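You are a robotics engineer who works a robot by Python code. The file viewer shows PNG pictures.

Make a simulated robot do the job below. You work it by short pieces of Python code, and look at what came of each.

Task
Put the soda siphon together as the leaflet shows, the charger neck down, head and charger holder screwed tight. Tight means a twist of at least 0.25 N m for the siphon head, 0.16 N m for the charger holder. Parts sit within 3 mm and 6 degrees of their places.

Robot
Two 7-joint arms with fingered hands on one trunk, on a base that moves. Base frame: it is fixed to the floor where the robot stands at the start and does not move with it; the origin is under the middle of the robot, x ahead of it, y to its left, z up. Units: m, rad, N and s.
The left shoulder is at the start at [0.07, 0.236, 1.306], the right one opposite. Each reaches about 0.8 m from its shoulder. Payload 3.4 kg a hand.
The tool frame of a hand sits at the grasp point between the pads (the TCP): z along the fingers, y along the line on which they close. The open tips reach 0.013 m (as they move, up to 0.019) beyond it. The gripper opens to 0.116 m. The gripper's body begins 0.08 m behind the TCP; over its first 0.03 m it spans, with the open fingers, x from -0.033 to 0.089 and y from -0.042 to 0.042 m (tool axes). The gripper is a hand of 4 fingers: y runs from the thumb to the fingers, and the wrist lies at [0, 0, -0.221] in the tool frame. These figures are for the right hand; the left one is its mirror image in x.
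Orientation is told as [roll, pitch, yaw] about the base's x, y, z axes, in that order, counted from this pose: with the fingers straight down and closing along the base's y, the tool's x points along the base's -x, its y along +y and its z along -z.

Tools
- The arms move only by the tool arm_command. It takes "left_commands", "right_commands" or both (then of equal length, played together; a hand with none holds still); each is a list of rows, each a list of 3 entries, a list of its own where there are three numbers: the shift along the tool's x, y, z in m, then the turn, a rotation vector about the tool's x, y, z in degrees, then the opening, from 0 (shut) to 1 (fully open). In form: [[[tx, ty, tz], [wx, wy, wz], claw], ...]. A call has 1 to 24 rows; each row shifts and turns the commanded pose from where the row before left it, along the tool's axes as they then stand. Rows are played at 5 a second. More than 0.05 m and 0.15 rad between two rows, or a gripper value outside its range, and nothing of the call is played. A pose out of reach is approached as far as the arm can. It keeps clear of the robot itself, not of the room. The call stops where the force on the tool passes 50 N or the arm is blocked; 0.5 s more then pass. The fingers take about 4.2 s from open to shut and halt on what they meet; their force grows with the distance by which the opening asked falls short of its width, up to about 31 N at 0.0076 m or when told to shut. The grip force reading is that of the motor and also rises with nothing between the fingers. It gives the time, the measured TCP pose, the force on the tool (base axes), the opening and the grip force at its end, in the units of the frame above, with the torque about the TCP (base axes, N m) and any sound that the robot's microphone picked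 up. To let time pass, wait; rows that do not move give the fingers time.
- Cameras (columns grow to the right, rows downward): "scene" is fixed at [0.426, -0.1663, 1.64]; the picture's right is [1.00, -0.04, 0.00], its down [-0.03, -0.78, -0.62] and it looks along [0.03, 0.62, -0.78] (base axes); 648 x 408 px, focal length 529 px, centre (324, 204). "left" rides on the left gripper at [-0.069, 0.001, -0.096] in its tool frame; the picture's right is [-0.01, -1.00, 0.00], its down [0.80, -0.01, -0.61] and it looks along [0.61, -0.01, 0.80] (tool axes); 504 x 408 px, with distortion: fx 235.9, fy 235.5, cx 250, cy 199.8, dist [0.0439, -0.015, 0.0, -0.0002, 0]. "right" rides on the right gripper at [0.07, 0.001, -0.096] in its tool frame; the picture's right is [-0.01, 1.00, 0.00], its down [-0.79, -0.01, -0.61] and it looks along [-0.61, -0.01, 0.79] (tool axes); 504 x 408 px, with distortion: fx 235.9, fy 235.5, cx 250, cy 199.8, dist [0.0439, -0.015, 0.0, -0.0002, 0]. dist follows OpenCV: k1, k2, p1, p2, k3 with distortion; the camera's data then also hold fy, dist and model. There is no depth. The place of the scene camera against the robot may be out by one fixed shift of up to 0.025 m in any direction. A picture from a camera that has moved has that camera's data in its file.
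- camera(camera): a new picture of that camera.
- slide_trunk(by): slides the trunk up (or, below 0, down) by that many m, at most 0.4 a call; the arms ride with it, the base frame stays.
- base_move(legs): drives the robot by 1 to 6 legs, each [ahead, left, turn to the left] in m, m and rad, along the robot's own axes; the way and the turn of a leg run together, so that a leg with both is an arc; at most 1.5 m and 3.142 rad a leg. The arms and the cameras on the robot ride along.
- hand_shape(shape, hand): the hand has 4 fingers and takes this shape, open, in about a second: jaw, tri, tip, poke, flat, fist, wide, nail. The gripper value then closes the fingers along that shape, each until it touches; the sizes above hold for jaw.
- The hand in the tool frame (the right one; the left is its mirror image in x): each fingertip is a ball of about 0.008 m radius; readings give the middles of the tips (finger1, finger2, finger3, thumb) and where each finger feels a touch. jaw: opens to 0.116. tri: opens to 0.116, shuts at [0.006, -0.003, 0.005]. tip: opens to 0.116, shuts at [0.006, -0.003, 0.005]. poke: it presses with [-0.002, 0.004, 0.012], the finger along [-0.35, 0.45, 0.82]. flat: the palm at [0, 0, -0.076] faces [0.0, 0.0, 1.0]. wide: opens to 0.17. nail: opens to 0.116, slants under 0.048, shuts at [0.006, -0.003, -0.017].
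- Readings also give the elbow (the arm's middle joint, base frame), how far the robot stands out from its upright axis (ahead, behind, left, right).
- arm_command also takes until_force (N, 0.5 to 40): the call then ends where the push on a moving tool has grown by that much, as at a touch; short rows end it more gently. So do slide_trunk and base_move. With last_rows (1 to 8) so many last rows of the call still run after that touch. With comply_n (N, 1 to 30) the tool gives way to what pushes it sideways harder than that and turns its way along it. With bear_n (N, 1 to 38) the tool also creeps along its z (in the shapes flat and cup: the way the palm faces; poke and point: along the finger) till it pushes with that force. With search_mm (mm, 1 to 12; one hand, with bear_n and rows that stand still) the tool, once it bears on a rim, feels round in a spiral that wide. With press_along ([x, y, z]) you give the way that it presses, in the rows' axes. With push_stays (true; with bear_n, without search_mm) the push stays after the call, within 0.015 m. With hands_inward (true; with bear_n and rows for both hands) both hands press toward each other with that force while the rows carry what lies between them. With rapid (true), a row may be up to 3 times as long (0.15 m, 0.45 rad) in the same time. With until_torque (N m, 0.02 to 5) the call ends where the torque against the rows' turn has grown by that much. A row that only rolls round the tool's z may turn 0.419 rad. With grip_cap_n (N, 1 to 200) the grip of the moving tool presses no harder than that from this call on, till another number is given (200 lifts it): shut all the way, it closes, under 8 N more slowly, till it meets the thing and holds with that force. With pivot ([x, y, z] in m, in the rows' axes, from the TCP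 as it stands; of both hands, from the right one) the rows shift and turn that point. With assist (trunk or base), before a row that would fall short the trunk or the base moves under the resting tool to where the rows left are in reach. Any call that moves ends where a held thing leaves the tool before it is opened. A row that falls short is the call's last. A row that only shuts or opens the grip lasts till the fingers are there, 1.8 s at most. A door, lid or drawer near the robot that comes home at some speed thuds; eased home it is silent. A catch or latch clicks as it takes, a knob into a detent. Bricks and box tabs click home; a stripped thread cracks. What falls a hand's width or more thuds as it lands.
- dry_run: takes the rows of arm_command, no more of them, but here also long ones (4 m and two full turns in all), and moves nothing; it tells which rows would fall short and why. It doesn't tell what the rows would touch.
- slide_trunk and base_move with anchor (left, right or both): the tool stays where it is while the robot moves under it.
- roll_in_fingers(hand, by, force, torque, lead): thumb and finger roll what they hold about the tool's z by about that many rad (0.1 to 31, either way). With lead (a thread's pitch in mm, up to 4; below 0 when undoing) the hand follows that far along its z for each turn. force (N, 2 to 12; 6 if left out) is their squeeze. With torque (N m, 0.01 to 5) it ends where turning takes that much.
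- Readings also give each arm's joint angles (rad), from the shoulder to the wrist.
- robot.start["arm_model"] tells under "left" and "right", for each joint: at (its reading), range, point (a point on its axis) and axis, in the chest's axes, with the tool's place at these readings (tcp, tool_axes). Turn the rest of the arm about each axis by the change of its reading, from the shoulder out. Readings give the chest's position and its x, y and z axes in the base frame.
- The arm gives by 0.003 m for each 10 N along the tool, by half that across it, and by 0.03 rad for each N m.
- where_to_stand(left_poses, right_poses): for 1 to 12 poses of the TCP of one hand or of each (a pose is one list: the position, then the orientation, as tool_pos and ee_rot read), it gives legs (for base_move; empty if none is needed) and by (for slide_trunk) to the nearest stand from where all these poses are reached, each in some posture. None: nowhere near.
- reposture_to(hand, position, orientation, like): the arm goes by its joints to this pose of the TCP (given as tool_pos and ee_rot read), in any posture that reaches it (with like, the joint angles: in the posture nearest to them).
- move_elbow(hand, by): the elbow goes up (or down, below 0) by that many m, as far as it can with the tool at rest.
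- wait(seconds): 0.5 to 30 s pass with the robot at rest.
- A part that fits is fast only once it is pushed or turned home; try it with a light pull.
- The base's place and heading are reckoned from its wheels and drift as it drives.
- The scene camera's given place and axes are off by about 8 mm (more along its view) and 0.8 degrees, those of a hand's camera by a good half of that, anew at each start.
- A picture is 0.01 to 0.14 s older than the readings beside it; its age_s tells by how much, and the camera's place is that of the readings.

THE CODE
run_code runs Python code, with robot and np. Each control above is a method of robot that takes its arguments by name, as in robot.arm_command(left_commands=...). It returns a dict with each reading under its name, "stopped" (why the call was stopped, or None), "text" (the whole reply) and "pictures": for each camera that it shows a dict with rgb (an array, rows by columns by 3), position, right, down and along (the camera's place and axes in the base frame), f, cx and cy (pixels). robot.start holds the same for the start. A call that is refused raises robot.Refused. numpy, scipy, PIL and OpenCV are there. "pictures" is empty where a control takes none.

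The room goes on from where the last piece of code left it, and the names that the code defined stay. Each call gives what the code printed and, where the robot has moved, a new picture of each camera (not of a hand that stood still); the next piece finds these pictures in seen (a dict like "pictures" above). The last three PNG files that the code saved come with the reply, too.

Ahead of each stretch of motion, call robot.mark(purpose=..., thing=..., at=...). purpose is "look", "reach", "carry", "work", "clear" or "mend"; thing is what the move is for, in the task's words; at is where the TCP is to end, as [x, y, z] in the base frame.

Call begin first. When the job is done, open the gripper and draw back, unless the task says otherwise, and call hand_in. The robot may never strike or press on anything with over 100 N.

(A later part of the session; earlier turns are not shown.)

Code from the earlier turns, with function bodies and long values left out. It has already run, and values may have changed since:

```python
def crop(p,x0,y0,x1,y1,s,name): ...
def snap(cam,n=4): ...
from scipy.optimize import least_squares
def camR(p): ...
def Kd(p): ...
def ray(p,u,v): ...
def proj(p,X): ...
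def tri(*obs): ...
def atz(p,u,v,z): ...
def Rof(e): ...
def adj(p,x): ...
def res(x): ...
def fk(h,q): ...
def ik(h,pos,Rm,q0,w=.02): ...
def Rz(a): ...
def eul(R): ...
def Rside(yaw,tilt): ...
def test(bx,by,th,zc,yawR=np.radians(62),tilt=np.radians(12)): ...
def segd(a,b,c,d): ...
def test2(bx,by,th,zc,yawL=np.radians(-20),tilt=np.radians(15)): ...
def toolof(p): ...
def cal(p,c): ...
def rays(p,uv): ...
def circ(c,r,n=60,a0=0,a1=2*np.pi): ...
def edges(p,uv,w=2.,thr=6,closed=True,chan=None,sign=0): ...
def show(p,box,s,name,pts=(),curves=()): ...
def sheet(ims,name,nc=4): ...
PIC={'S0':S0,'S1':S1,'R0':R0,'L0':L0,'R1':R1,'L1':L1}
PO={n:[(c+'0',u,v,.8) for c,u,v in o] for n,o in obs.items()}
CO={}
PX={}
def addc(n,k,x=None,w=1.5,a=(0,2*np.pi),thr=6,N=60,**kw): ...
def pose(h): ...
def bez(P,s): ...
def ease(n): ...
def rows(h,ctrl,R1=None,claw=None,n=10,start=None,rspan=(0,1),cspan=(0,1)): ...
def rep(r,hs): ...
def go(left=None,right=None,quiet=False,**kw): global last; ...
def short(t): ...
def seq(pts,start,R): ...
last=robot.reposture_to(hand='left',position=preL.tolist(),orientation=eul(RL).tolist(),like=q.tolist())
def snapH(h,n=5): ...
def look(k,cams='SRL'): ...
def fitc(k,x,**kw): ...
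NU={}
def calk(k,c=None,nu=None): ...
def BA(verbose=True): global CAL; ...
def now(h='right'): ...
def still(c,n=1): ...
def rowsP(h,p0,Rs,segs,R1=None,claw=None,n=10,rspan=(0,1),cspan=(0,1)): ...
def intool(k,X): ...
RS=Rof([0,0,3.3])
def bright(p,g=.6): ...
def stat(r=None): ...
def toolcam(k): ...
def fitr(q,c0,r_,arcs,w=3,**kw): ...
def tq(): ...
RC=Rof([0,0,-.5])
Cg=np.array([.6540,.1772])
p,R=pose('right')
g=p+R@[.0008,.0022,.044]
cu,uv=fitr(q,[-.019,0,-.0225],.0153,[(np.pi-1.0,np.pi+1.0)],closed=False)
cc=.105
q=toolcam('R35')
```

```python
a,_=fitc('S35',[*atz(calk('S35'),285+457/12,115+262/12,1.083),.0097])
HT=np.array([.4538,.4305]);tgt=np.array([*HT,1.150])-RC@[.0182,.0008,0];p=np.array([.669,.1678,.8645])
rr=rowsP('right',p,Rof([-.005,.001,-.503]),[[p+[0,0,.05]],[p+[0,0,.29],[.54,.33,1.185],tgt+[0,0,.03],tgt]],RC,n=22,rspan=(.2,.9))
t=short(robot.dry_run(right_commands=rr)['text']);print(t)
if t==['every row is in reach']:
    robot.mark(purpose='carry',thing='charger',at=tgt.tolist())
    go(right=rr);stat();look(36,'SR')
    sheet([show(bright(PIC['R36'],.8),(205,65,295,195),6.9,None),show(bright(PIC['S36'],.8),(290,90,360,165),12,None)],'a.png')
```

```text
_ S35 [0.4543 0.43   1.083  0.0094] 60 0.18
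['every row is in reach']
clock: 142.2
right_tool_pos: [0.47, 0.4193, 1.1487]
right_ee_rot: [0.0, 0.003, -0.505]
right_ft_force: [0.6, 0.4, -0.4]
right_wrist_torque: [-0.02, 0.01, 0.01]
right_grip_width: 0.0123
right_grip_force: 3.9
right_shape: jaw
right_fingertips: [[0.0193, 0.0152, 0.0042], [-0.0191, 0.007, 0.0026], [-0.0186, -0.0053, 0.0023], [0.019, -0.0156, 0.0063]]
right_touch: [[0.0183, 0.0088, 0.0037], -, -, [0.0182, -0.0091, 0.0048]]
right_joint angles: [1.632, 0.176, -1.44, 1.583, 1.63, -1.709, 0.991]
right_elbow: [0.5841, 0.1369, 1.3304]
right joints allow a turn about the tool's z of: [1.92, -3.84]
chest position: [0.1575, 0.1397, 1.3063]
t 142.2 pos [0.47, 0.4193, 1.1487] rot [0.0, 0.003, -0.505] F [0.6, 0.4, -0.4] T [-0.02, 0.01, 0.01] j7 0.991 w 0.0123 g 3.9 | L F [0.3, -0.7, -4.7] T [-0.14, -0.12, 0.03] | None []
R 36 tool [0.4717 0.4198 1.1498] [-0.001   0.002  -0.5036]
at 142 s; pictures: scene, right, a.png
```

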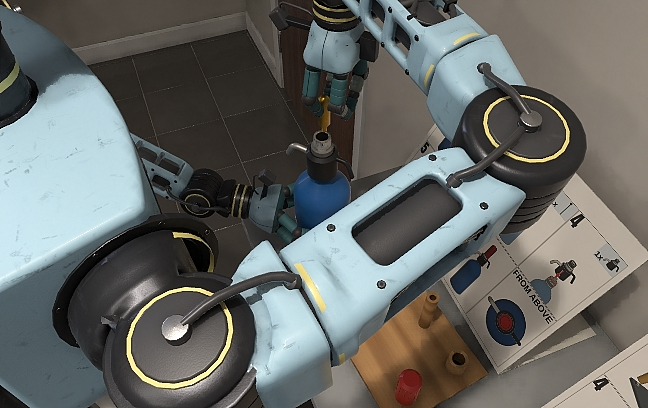

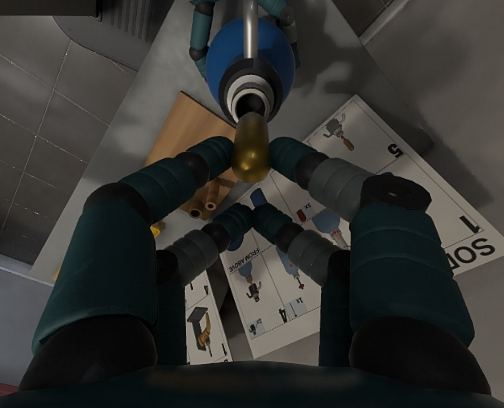

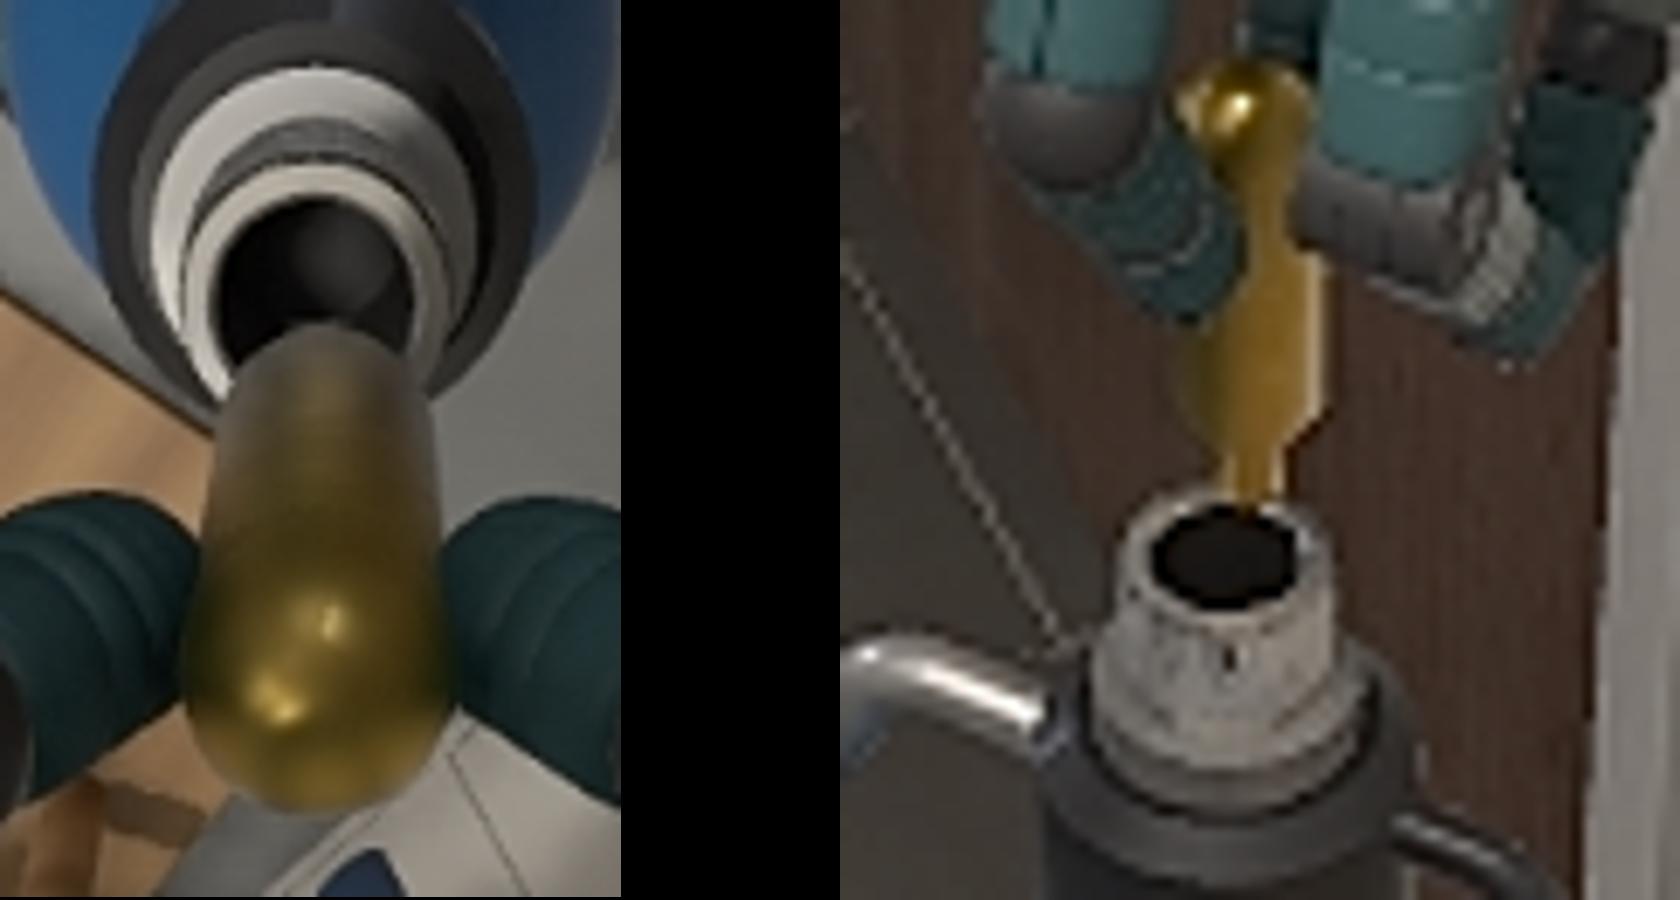

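```python
q=toolcam('R36');h,uv=fitr(q,[-.0205,0,-.066],.0098,[(np.pi-2,np.pi+2)],closed=False);print(h)
robot.mark(purpose='carry',thing='charger',at=[.4675,.4205,1.10])
go(right=[[[.0015,-.0005,.005],[0,0,0],cc],[[.0012,-.0004,.008],[0,0,0],cc],[[.0003,0,.005],[0,0,0],cc]],quiet=True);stat();look(37,'SR')
q=toolcam('R37');h,uv=fitr(q,[-.018,0,-.048],.0098,[(np.pi-1.5,np.pi+1.5)],closed=False);print(h)
sheet([show(bright(PIC['R37'],.8),(215,80,285,160),11,None),show(bright(PIC['S37'],.8),(297,100,347,150),18,None)],'a.png')
```

```text
[-0.0208 -0.0003 -0.064 ]
t 143.5 pos [0.4668, 0.4217, 1.1307] rot [-0.001, 0.003, -0.505] F [-0.4, 0.6, -0.2] T [0.0, -0.01, -0.02] j7 1.0 w 0.0142 g 6.8 | L F [0.6, -0.7, -4.8] T [-0.08, -0.12, 0.01] | None []
R 37 tool [0.4673 0.4213 1.1322] [-0.0004  0.0012 -0.5053]
[-0.0163 -0.0001 -0.0488]
at 143 s; pictures: scene, right, a.png
```

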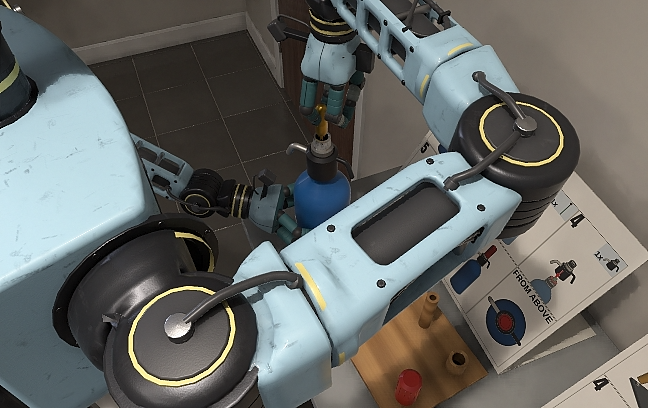

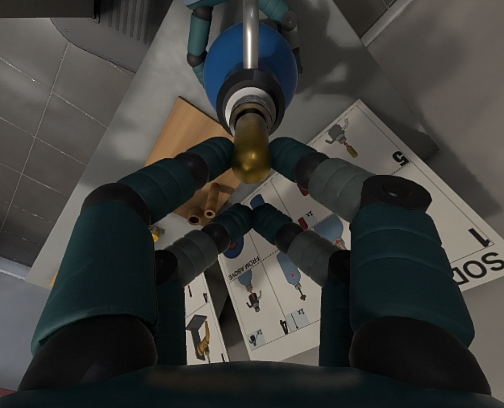

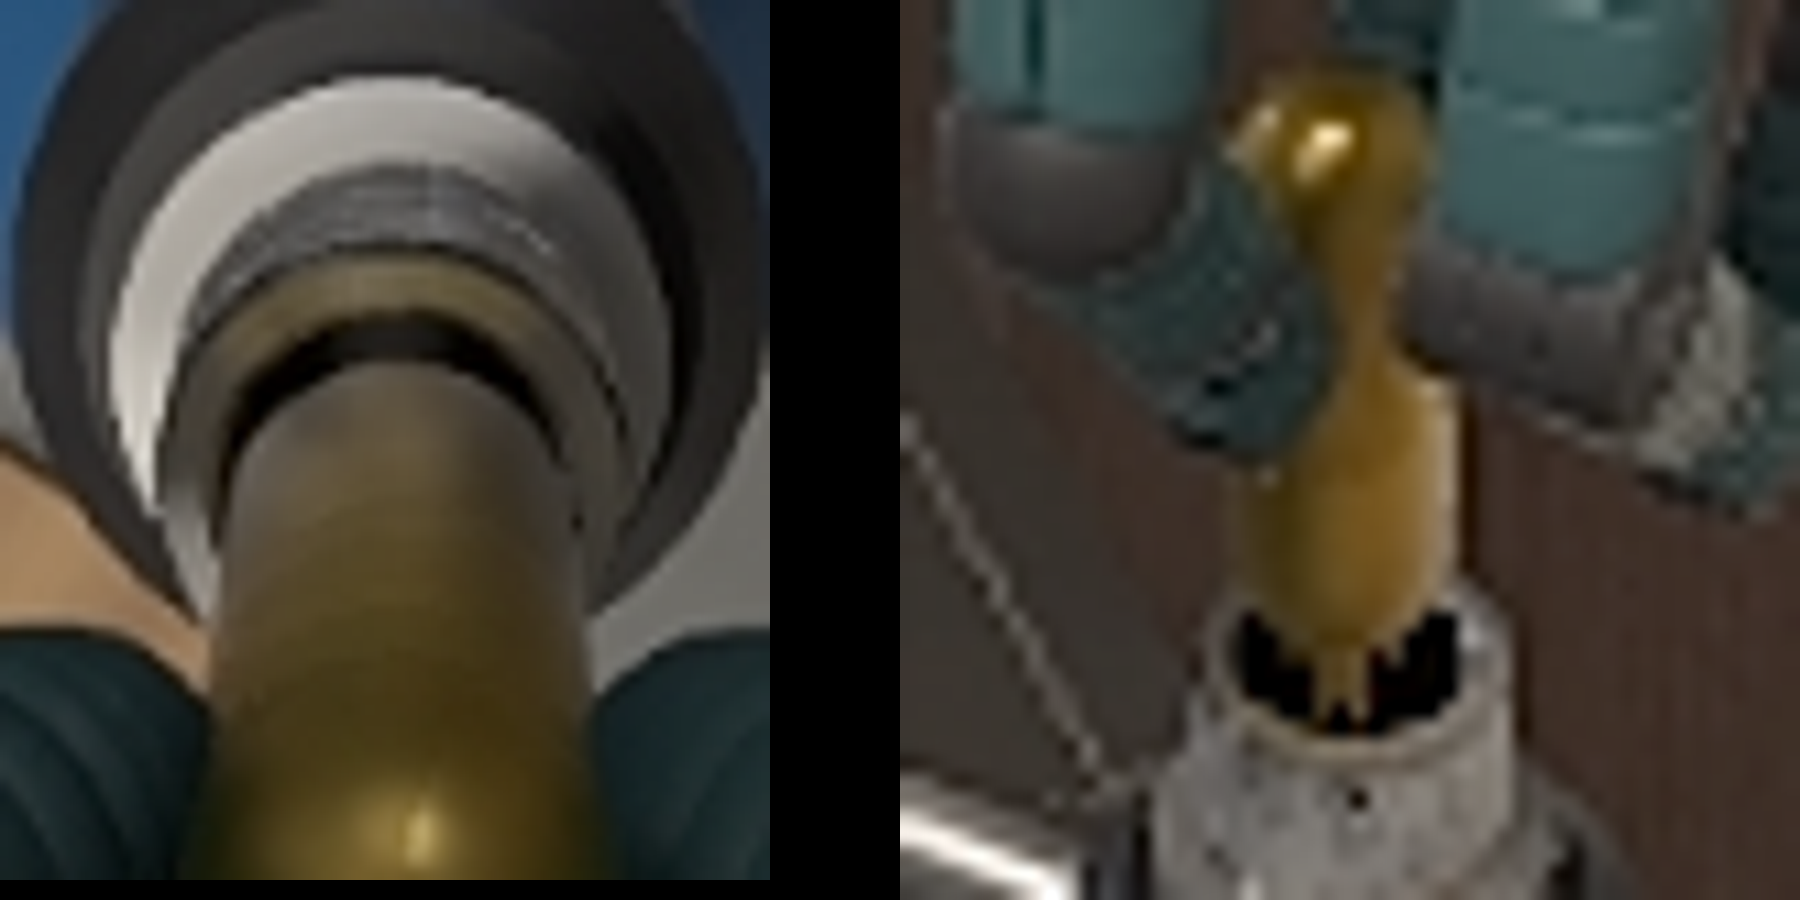

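```python
go(right=[[[-.0005,0,.003],[0,0,0],cc]]+[[[0,0,.003],[0,0,0],cc]]*3+[[[0,0,.002],[0,0,0],cc]]*11,until_force=3);stat();look(38,'SR')
sheet([show(bright(PIC['R38'],.8),(205,80,295,195),7.8,None),show(bright(PIC['S38'],.8),(297,105,347,155),18,None)],'a.png')
```

```text
clock: 146.4
right_tool_pos: [0.4671, 0.4216, 1.1091]
right_ee_rot: [0.0, 0.0, -0.506]
right_ft_force: [0.9, 0.0, -1.3]
right_wrist_torque: [-0.03, -0.04, 0.0]
right_grip_width: 0.0126
right_grip_force: 3.4
right_shape: jaw
right_fingertips: [[0.0192, 0.0152, 0.0042], [-0.0193, 0.0092, 0.0032], [-0.019, -0.0082, 0.0022], [0.0197, -0.0148, 0.0052]]
right_touch: [[0.0182, 0.0085, 0.0043], -, -, [0.0182, -0.0099, 0.0047]]
right_joint angles: [1.564, 0.18, -1.489, 1.604, 1.564, -1.649, 1.0]
right_elbow: [0.586, 0.1387, 1.3075]
right joints allow a turn about the tool's z of: [1.92, -3.84]
chest position: [0.1575, 0.1397, 1.3062]
stopped in row 12 (right hand): the force on the tool changed by as much as was asked; the commanded pose now lies on the row's line, as far along as the tool got
t 146.4 pos [0.4671, 0.4216, 1.1091] rot [0.0, 0.0, -0.506] F [0.9, 0.0, -1.3] T [-0.03, -0.04, 0.0] j7 1.0 w 0.0126 g 3.4 | L F [0.2, -0.3, -6.4] T [-0.08, -0.11, -0.03] | stopped in row 12 (right hand): the force on the tool changed by as much as was asked; the commanded pose now lies on the row's line, as far along as the tool got []
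R 38 tool [0.4693 0.4212 1.1104] [ 0.0002  0.003  -0.5019]
at 146 s; pictures: scene, right, a.png
```

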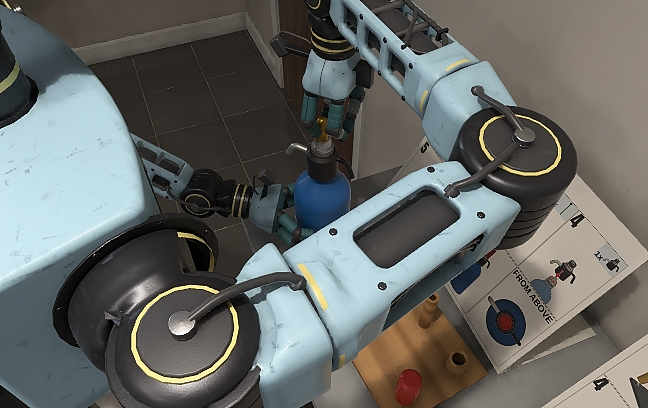

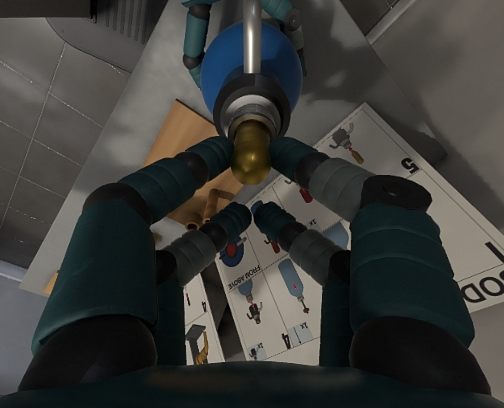

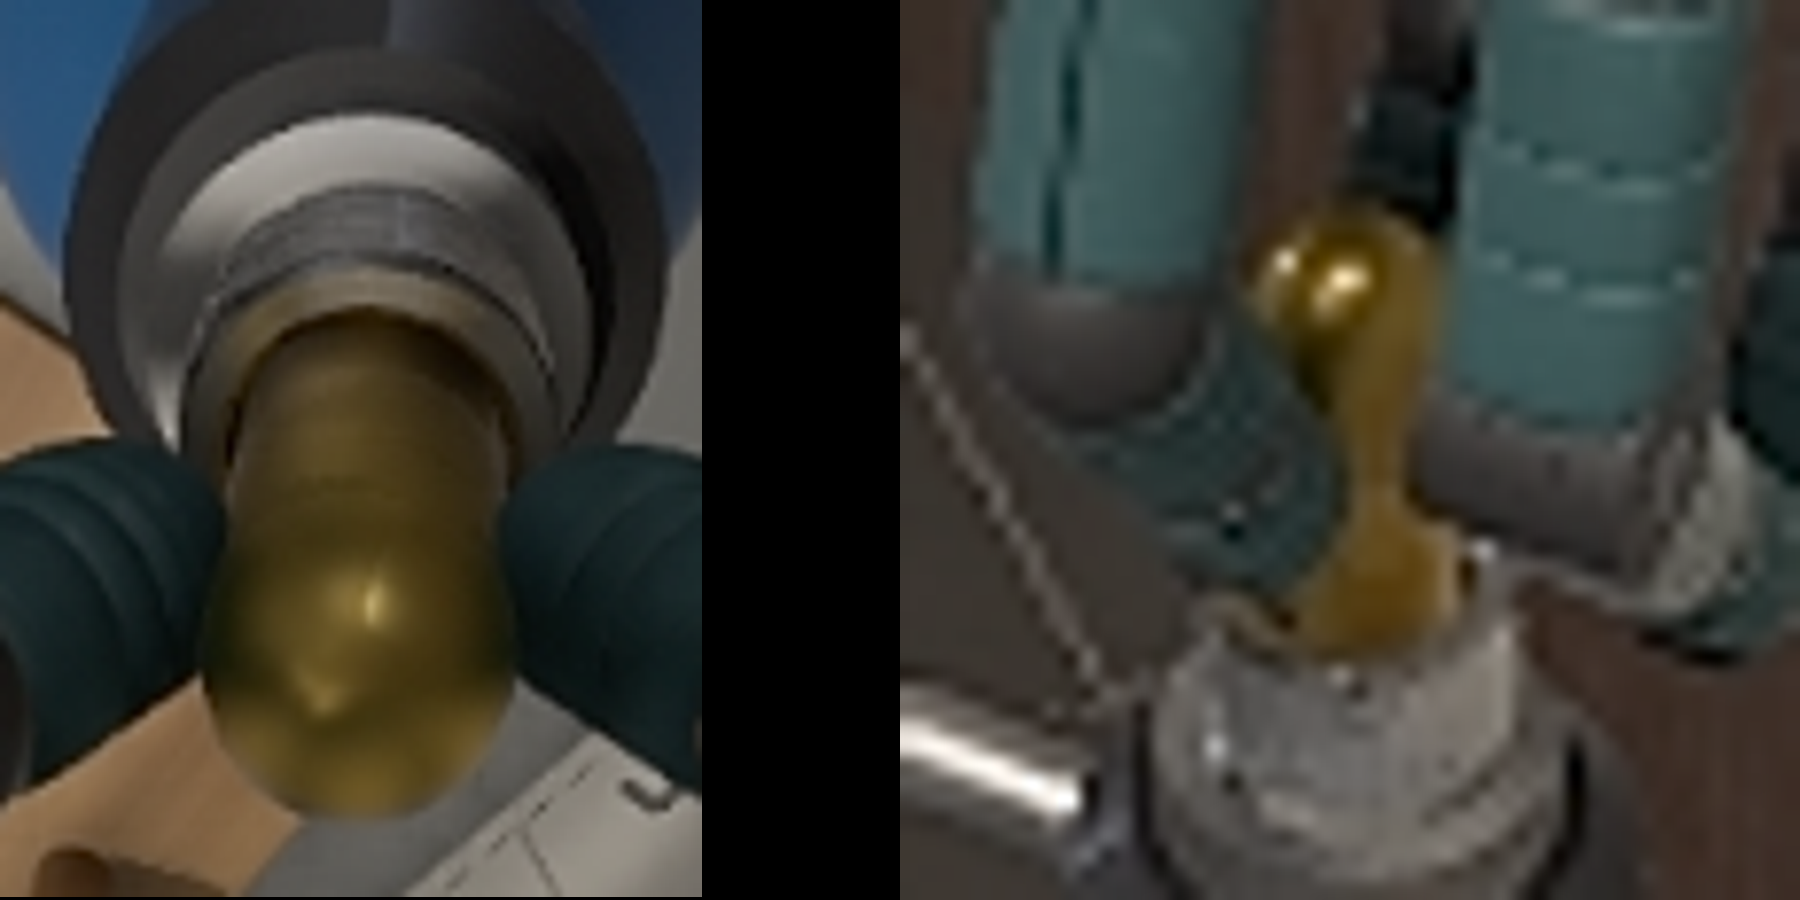

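```python
robot.mark(purpose='clear',thing='charger',at=[.468,.4214,1.15])
go(right=still(.33),quiet=True)
RO=Rof([0,0,1.4]);tgt=np.array([.5705,.1372,.915]);p=np.array([.468,.4214,1.1097])
rr=rowsP('right',p,Rof([0,.0015,-.504]),[[p+[0,0,.025]],[p+[0,0,.09],[*tgt[:2],1.17],tgt]],RO,.33,n=23,rspan=(.06,.94))
t=short(robot.dry_run(right_commands=rr)['text']);print(t)
if t==['every row is in reach']:
    robot.mark(purpose='reach',thing='charger holder',at=tgt.tolist())
    pl,R=pose('left');lr=rows('left',[pl+[0,0,-.0008]],n=2)+still(.7,21)
    go(lr,rr,quiet=True);stat();look(39,'SR')
    sheet([show(bright(PIC['R39'],.8),(190,80,310,210),6.9,None),show(bright(PIC['S39'],.8),(285,105,360,180),12,None)],'a.png')
```

```text
['every row is in reach']
t 153.4 pos [0.5717, 0.1374, 0.9143] rot [0.002, 0.003, 1.395] F [0.1, -0.3, 0.0] T [0.0, 0.0, 0.02] j7 -1.258 w 0.0383 g 0.0 | L F [-0.4, 1.5, -2.2] T [-0.04, -0.11, -0.03] | None []
R 39 tool [0.5735 0.1371 0.9146] [0.0017 0.0034 1.3989]
at 153 s; pictures: scene, right, a.png
```

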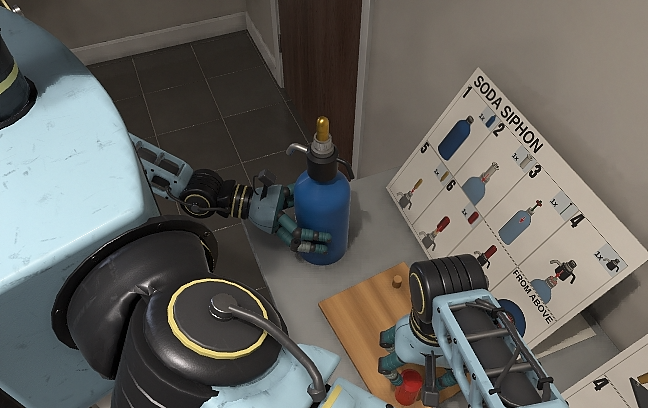

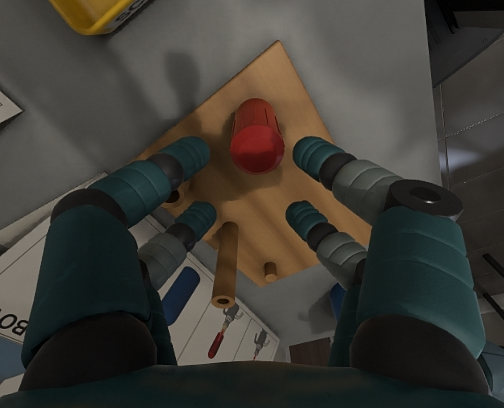

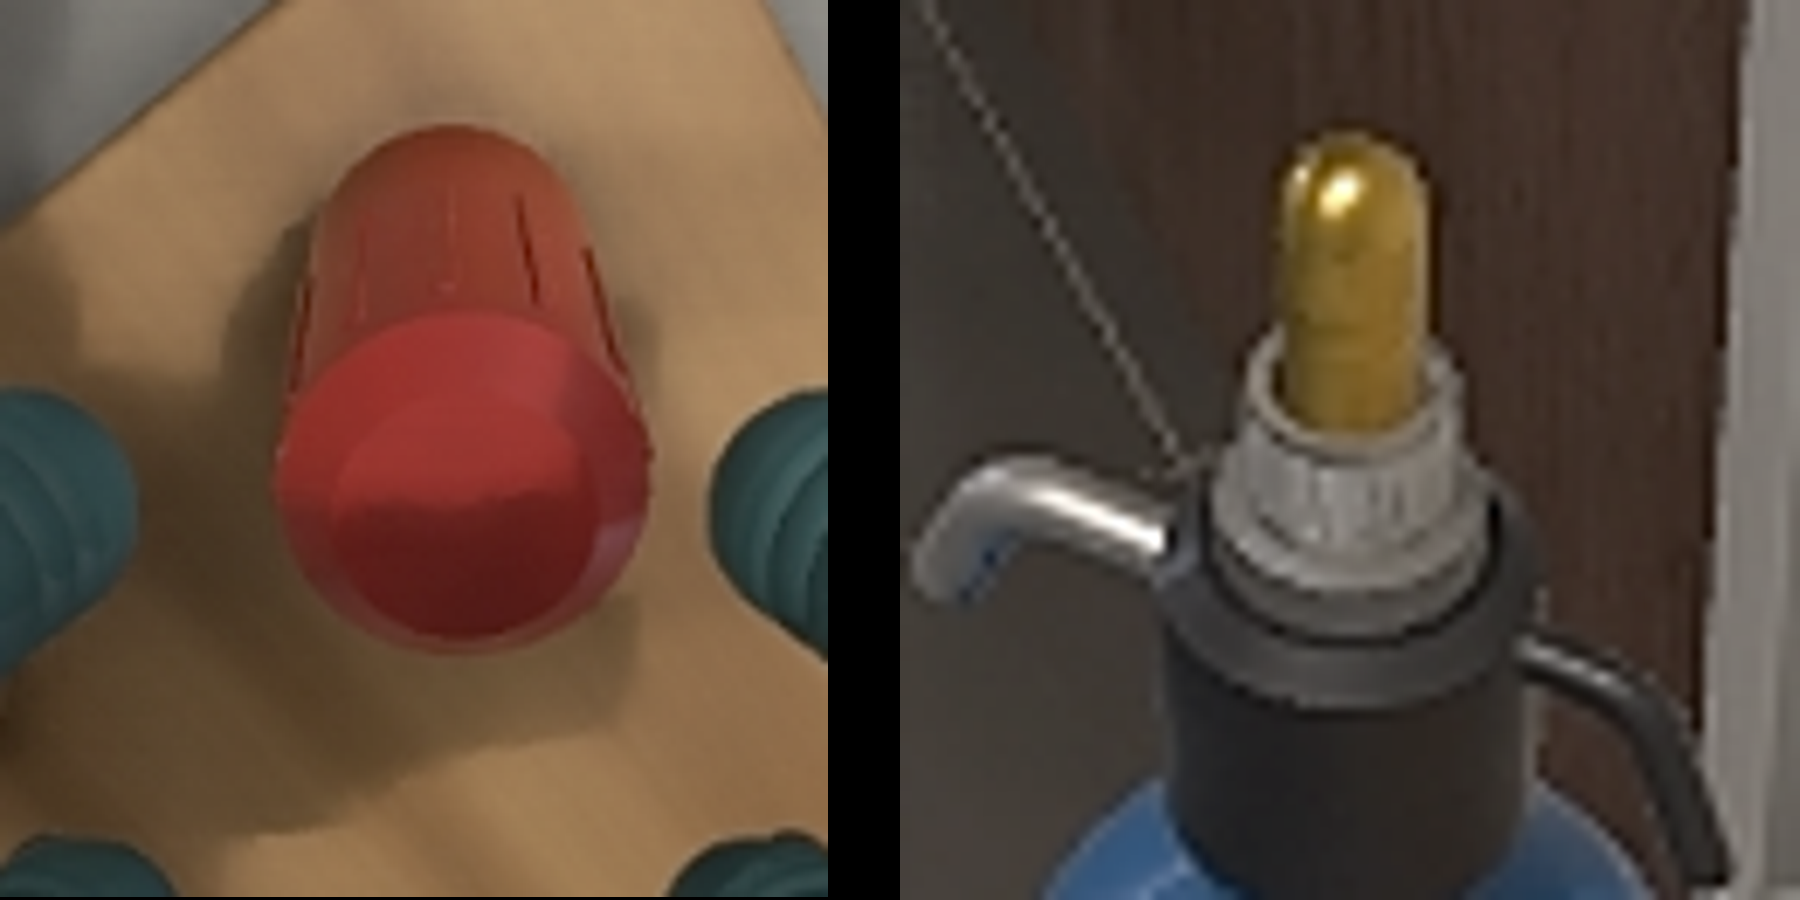

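```python
ims=[]
x0=[*atz(calk('R39'),190+463/6.9,80+490/6.9,.876),.0168]
ims.append(addc('ho_sh','R39',x0,w=2,thr=2))
ims.append(addc('ho_sh','R25',[.5703,.137,.876,.0168],w=1.5,thr=2));CO['ho_sh']['obs'].pop()
PO['hotop']=[('R39',190+467/6.9,80+522/6.9,.7),('L2',260+1140/6,440/6,.7),('S0',340+497/7,240+975/7,1)];PO.pop('holder')
PO['c4'].append(('R39',279,40,1))
sv=CO.pop('ho_sh');BA(False);print(PX['hotop'],intool('R39',PX['hotop']))
a,i1=fitc('R39',[*PX['hotop'][:2],.8105,.0168],w=2,a=(1.4+np.pi-1.2,1.4+np.pi+1.2),closed=False,thr=3);print('foot',intool('R39',a[:3]))
b,i2=fitc('R39',[*PX['hotop'][:2],PX['hotop'][2]-.007,.0168],w=2,thr=2);print('shoulder',intool('R39',b[:3]))
sheet([i1,i2],'a.png')
```

```text
ho_sh R39 [0.5691 0.135  0.876  0.0166] 54 0.28
ho_sh R25 [0.5721 0.1342 0.876  0.015 ] 23 0.66
cost 28.021143141798824 
 [[ 0.0001  0.0273 -0.007   0.0052 -0.0043 -0.0069]
 [-0.0016 -0.0014  0.0008  0.0025 -0.0003 -0.0055]
 [-0.0048 -0.0009 -0.0018  0.0016  0.0036  0.0022]] [ 0.0014 -0.0012 -0.0043] 
sd right [0.0006 0.0005 0.0007 0.0022 0.0025 0.0025]
[0.5689 0.1367 0.8772] [0.0011 0.0044 0.0374]
_ R39 [0.5694 0.1368 0.8105 0.0168] 58 0.15
foot [0.0008 0.0038 0.104 ]
_ R39 [0.5694 0.1378 0.8702 0.0174] 54 0.28
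shoulder [-0.      0.0041  0.0444]
at 153 s; pictures: a.png
```

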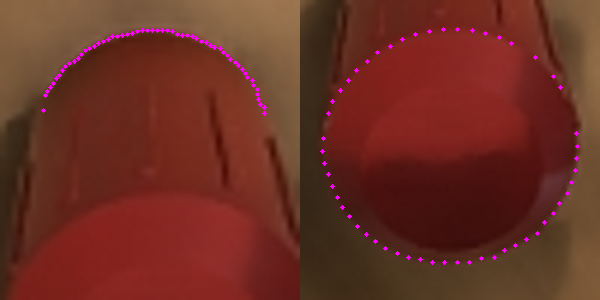

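```python
p,R=pose('right');g=p+R@[.0006,.0032,.059]
robot.mark(purpose='reach',thing='charger holder',at=g.tolist())
go(right=rows('right',[g],None,.27,n=6,start=(p,R)),quiet=True);stat();look(40,'R')
def fitz(q,c0,r_,arcs,w=3,**kw):
    y=np.array([c0[0],c0[1],r_])
    for ww in [w,1.5,1]:
        uv=np.concatenate([e for e in [edges(q,proj(q,circ([y[0],y[1],c0[2]],y[2],40,*a)),ww,2,**kw) for a in arcs] if len(e)]);d=rays(q,uv);o=q['position'];t=(c0[2]-o[2])/d[:,2];X=(o+d*t[:,None])[:,:2]
        y=least_squares(lambda y:(np.linalg.norm(X-y[:2],axis=1)-y[2])/t*q['f'],y,loss='cauchy',f_scale=.3,x_scale=.001).x
    return y,uv
q=toolcam('R40');tz=(PIC['R40']['tp'][2]+last['right_tool_pos'][2])/2
f_,uv=fitz(q,[0,0,.8105-tz],.0168,[(np.pi-1,np.pi+1)],closed=False);print(f_,intool('R40',PX['hotop']))
show(bright(q,.8),(185,100,315,280),6,'a.png',pts=[uv],curves=[proj(q,circ([0,0,z-tz],r_)) for z,r_ in [(.8105,.0168),(.8725,.0168),(.8772,.0118)]]);
```

```text
t 155.1 pos [0.5666, 0.1374, 0.8554] rot [0.004, 0.003, 1.397] F [0.0, 0.6, 0.2] T [0.01, -0.01, -0.05] j7 -1.234 w 0.0294 g 0.1 | L F [-0.7, 0.9, -2.8] T [-0.09, -0.15, 0.03] | None []
R 40 tool [0.5669 0.1373 0.8565] [0.0012 0.0059 1.3981]
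[-0.0008 -0.0007  0.0169] [ 0.0004 -0.0021 -0.0207]
at 155 s; pictures: scene, right, a.png
```

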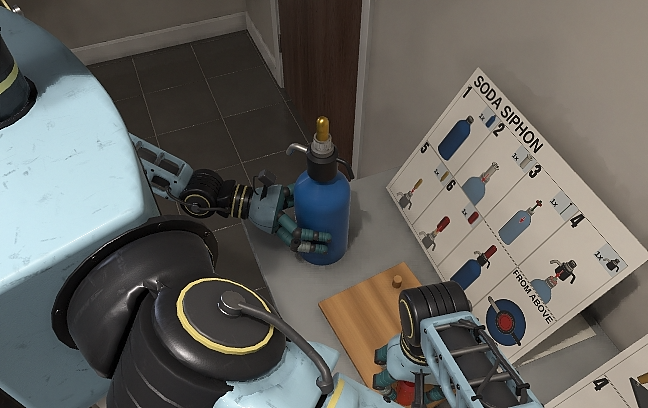

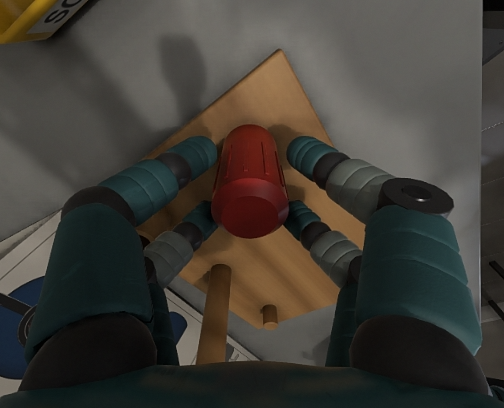

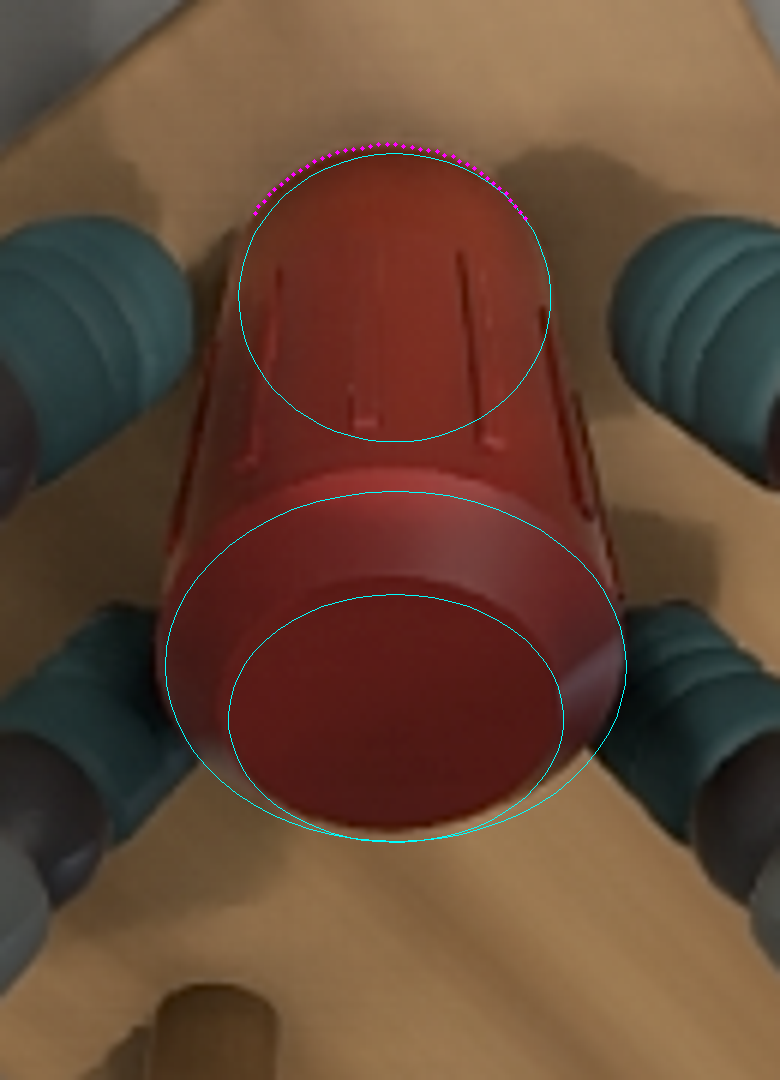

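```python
go(right=[[[.0011,-.0007,0],[0,0,0],.23]]+still(0.,3),grip_cap_n=12);look(41,'R')
q=toolcam('R41')
show(bright(q,.8),(185,100,315,280),6,'a.png',curves=[proj(q,circ([0,0,z-tz],r_)) for z,r_ in [(.8105,.0168),(.8715,.017),(.8772,.012)]]);
```

```text
clock: 157.0
right_tool_pos: [0.5671, 0.1349, 0.8557]
right_ee_rot: [0.002, 0.003, 1.397]
right_ft_force: [-0.3, 0.0, 1.0]
right_mean force: [-0.03, -0.01, -0.07]
right_wrist_torque: [-0.01, -0.01, -0.06]
right_grip_width: 0.0087
right_grip_force: 7.8
right_shape: jaw
right_fingertips: [[0.0189, 0.0103, 0.0038], [-0.0186, 0.0123, 0.0039], [-0.0182, -0.0128, 0.0035], [0.0199, -0.0093, 0.0038]]
right_touch: [[0.0137, 0.0071, 0.0038], [-0.0137, 0.0089, 0.0041], [-0.0156, -0.0092, 0.0038], [0.0152, -0.008, 0.0037]]
right_joint angles: [0.988, 1.136, -1.731, 2.066, 0.979, -1.115, -1.234]
right_elbow: [0.586, -0.1299, 1.2274]
right joints allow a turn about the tool's z of: [4.363, -1.92]
chest position: [0.1578, 0.1381, 1.3066]
R 41 tool [0.5694 0.1369 0.855 ] [0.0016 0.0035 1.3987]
at 157 s; pictures: scene, right, a.png
```

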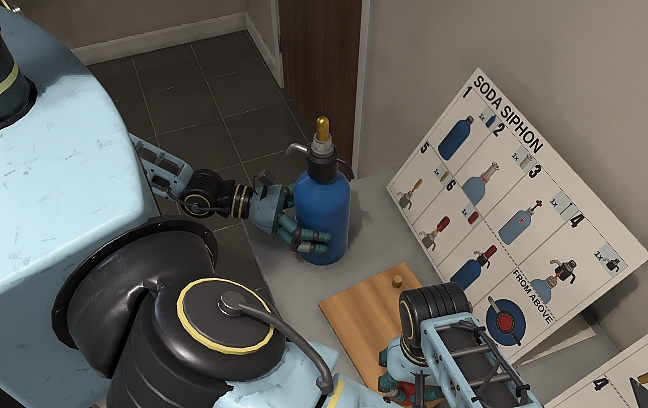

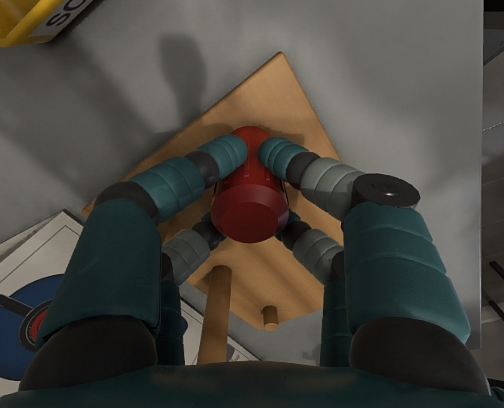

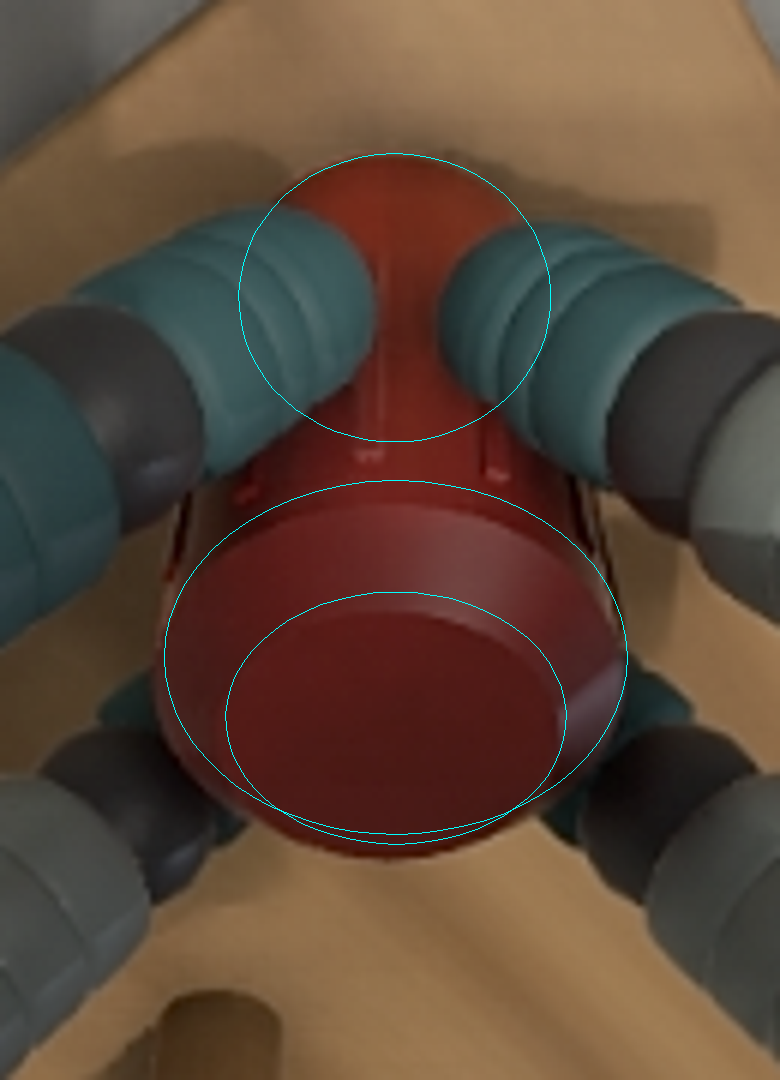

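```python
HT=np.array([.4532,.4305]);tgt=np.array([*HT,1.180]);p=np.array([.5683,.136,.8555])
segs=[[p+[0,0,.055]],[p+[0,0,.32],[.51,.28,1.225],[*HT,1.215],tgt]]
rr=rowsP('right',p,Rof([.001,.002,1.398]),segs,RS,n=24,rspan=(.12,.9))
for s_ in [.6,.7,.8,.9]:
    q_=bez([segs[0][0]]+segs[1],s_);print(round(np.linalg.norm(q_[:2]-HT),3),round(q_[2]-.045,3))
t=short(robot.dry_run(right_commands=rr)['text']);print(t)
if t==['every row is in reach']:
    robot.mark(purpose='carry',thing='charger holder',at=tgt.tolist())
    go(right=rr);stat();look(42,'SR')
    sheet([show(bright(PIC['R42'],.7),(185,60,315,260),4.5,None),show(bright(PIC['S42'],.8),(285,80,360,155),12,None)],'a.png')
```

```text
0.112 1.155
0.069 1.159
0.033 1.156
0.009 1.147
['every row is in reach']
clock: 163.2
right_tool_pos: [0.452, 0.4298, 1.1786]
right_ee_rot: [-0.004, -0.003, -2.981]
right_ft_force: [-0.7, 0.1, -0.5]
right_wrist_torque: [0.02, -0.02, -0.01]
right_grip_width: 0.0089
right_grip_force: 8.4
right_shape: jaw
right_fingertips: [[0.0189, 0.0103, 0.0038], [-0.0186, 0.0123, 0.0039], [-0.0182, -0.0128, 0.0035], [0.0206, -0.0091, 0.003]]
right_touch: [[0.0136, 0.0066, 0.004], [-0.0142, 0.0086, 0.0043], [-0.0149, -0.0088, 0.0041], [0.0151, -0.008, 0.0032]]
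right_joint angles: [1.71, 0.113, -1.431, 1.532, 1.702, -1.724, -2.791]
right_elbow: [0.5708, 0.1499, 1.3501]
right joints allow a turn about the tool's z of: [5.934, -0.175]
chest position: [0.1554, 0.1401, 1.3073]
t 163.2 pos [0.452, 0.4298, 1.1786] rot [-0.004, -0.003, -2.981] F [-0.7, 0.1, -0.5] T [0.02, -0.02, -0.01] j7 -2.791 w 0.0089 g 8.4 | L F [-0.4, -1.2, -3.1] T [-0.07, -0.15, 0.01] | None []
R 42 tool [0.4522 0.4309 1.1799] [-0.0044 -0.0014 -2.9819]
at 163 s; pictures: scene, right, a.png
```

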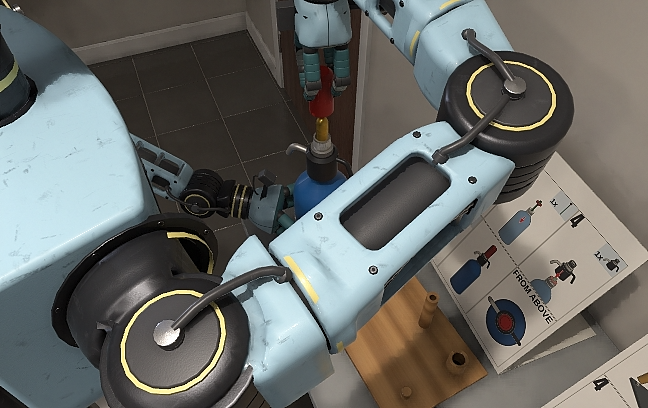

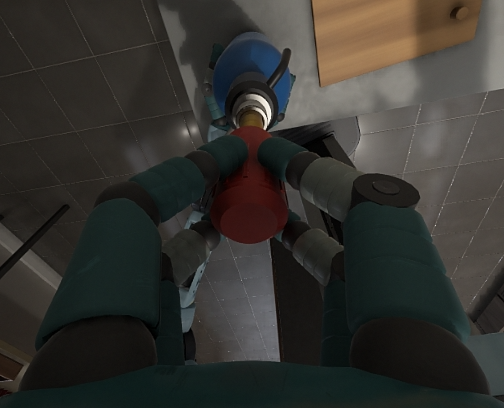

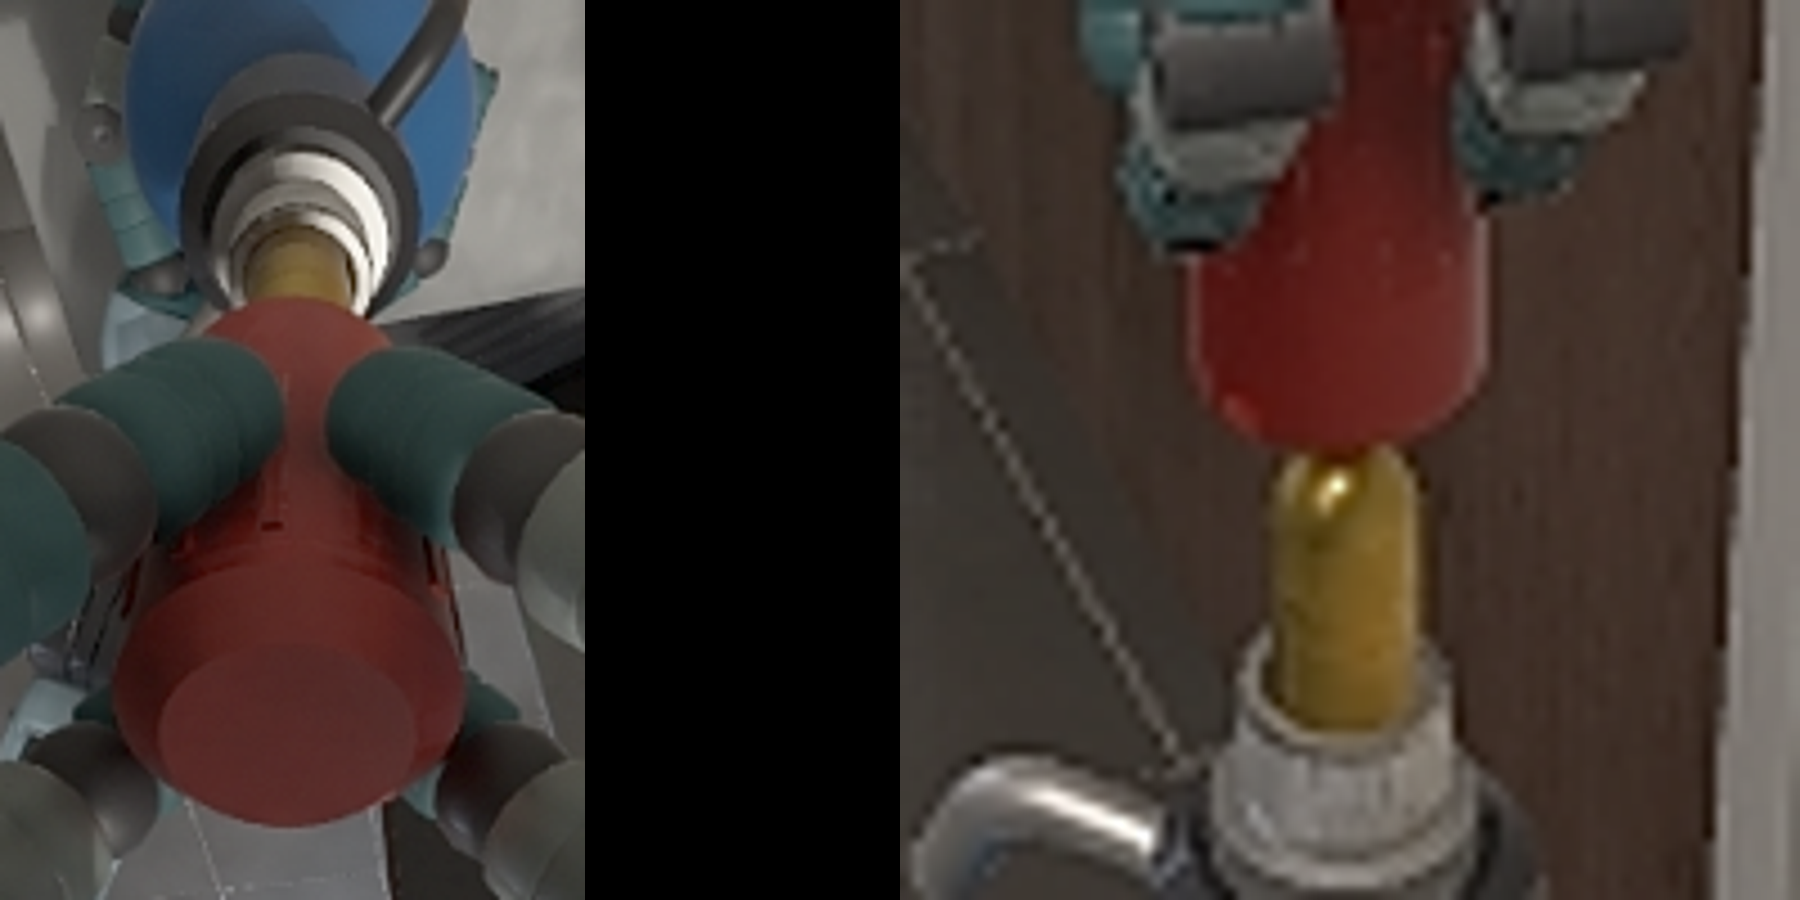

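```python
robot.mark(purpose='carry',thing='charger holder',at=[*HT,1.12])
p,R=pose('right');go(right=rows('right',[p+[.0002,0,-.047]],None,n=7,start=(p,R)),quiet=True);stat();look(43,'SR')
sheet([show(bright(PIC['R43'],.7),(205,75,295,165),10,None),show(bright(PIC['S43'],.8),(297,105,347,155),18,None)],'a.png')
```

```text
t 165.1 pos [0.4517, 0.43, 1.1345] rot [-0.004, -0.003, -2.981] F [0.4, -0.7, -0.3] T [0.01, 0.03, 0.02] j7 -2.78 w 0.0089 g 8.3 | L F [-0.8, -1.1, -2.3] T [-0.15, -0.13, 0.01] | None []
R 43 tool [0.4535 0.4321 1.1332] [-0.0053 -0.0013 -2.9794]
at 165 s; pictures: scene, right, a.png
```

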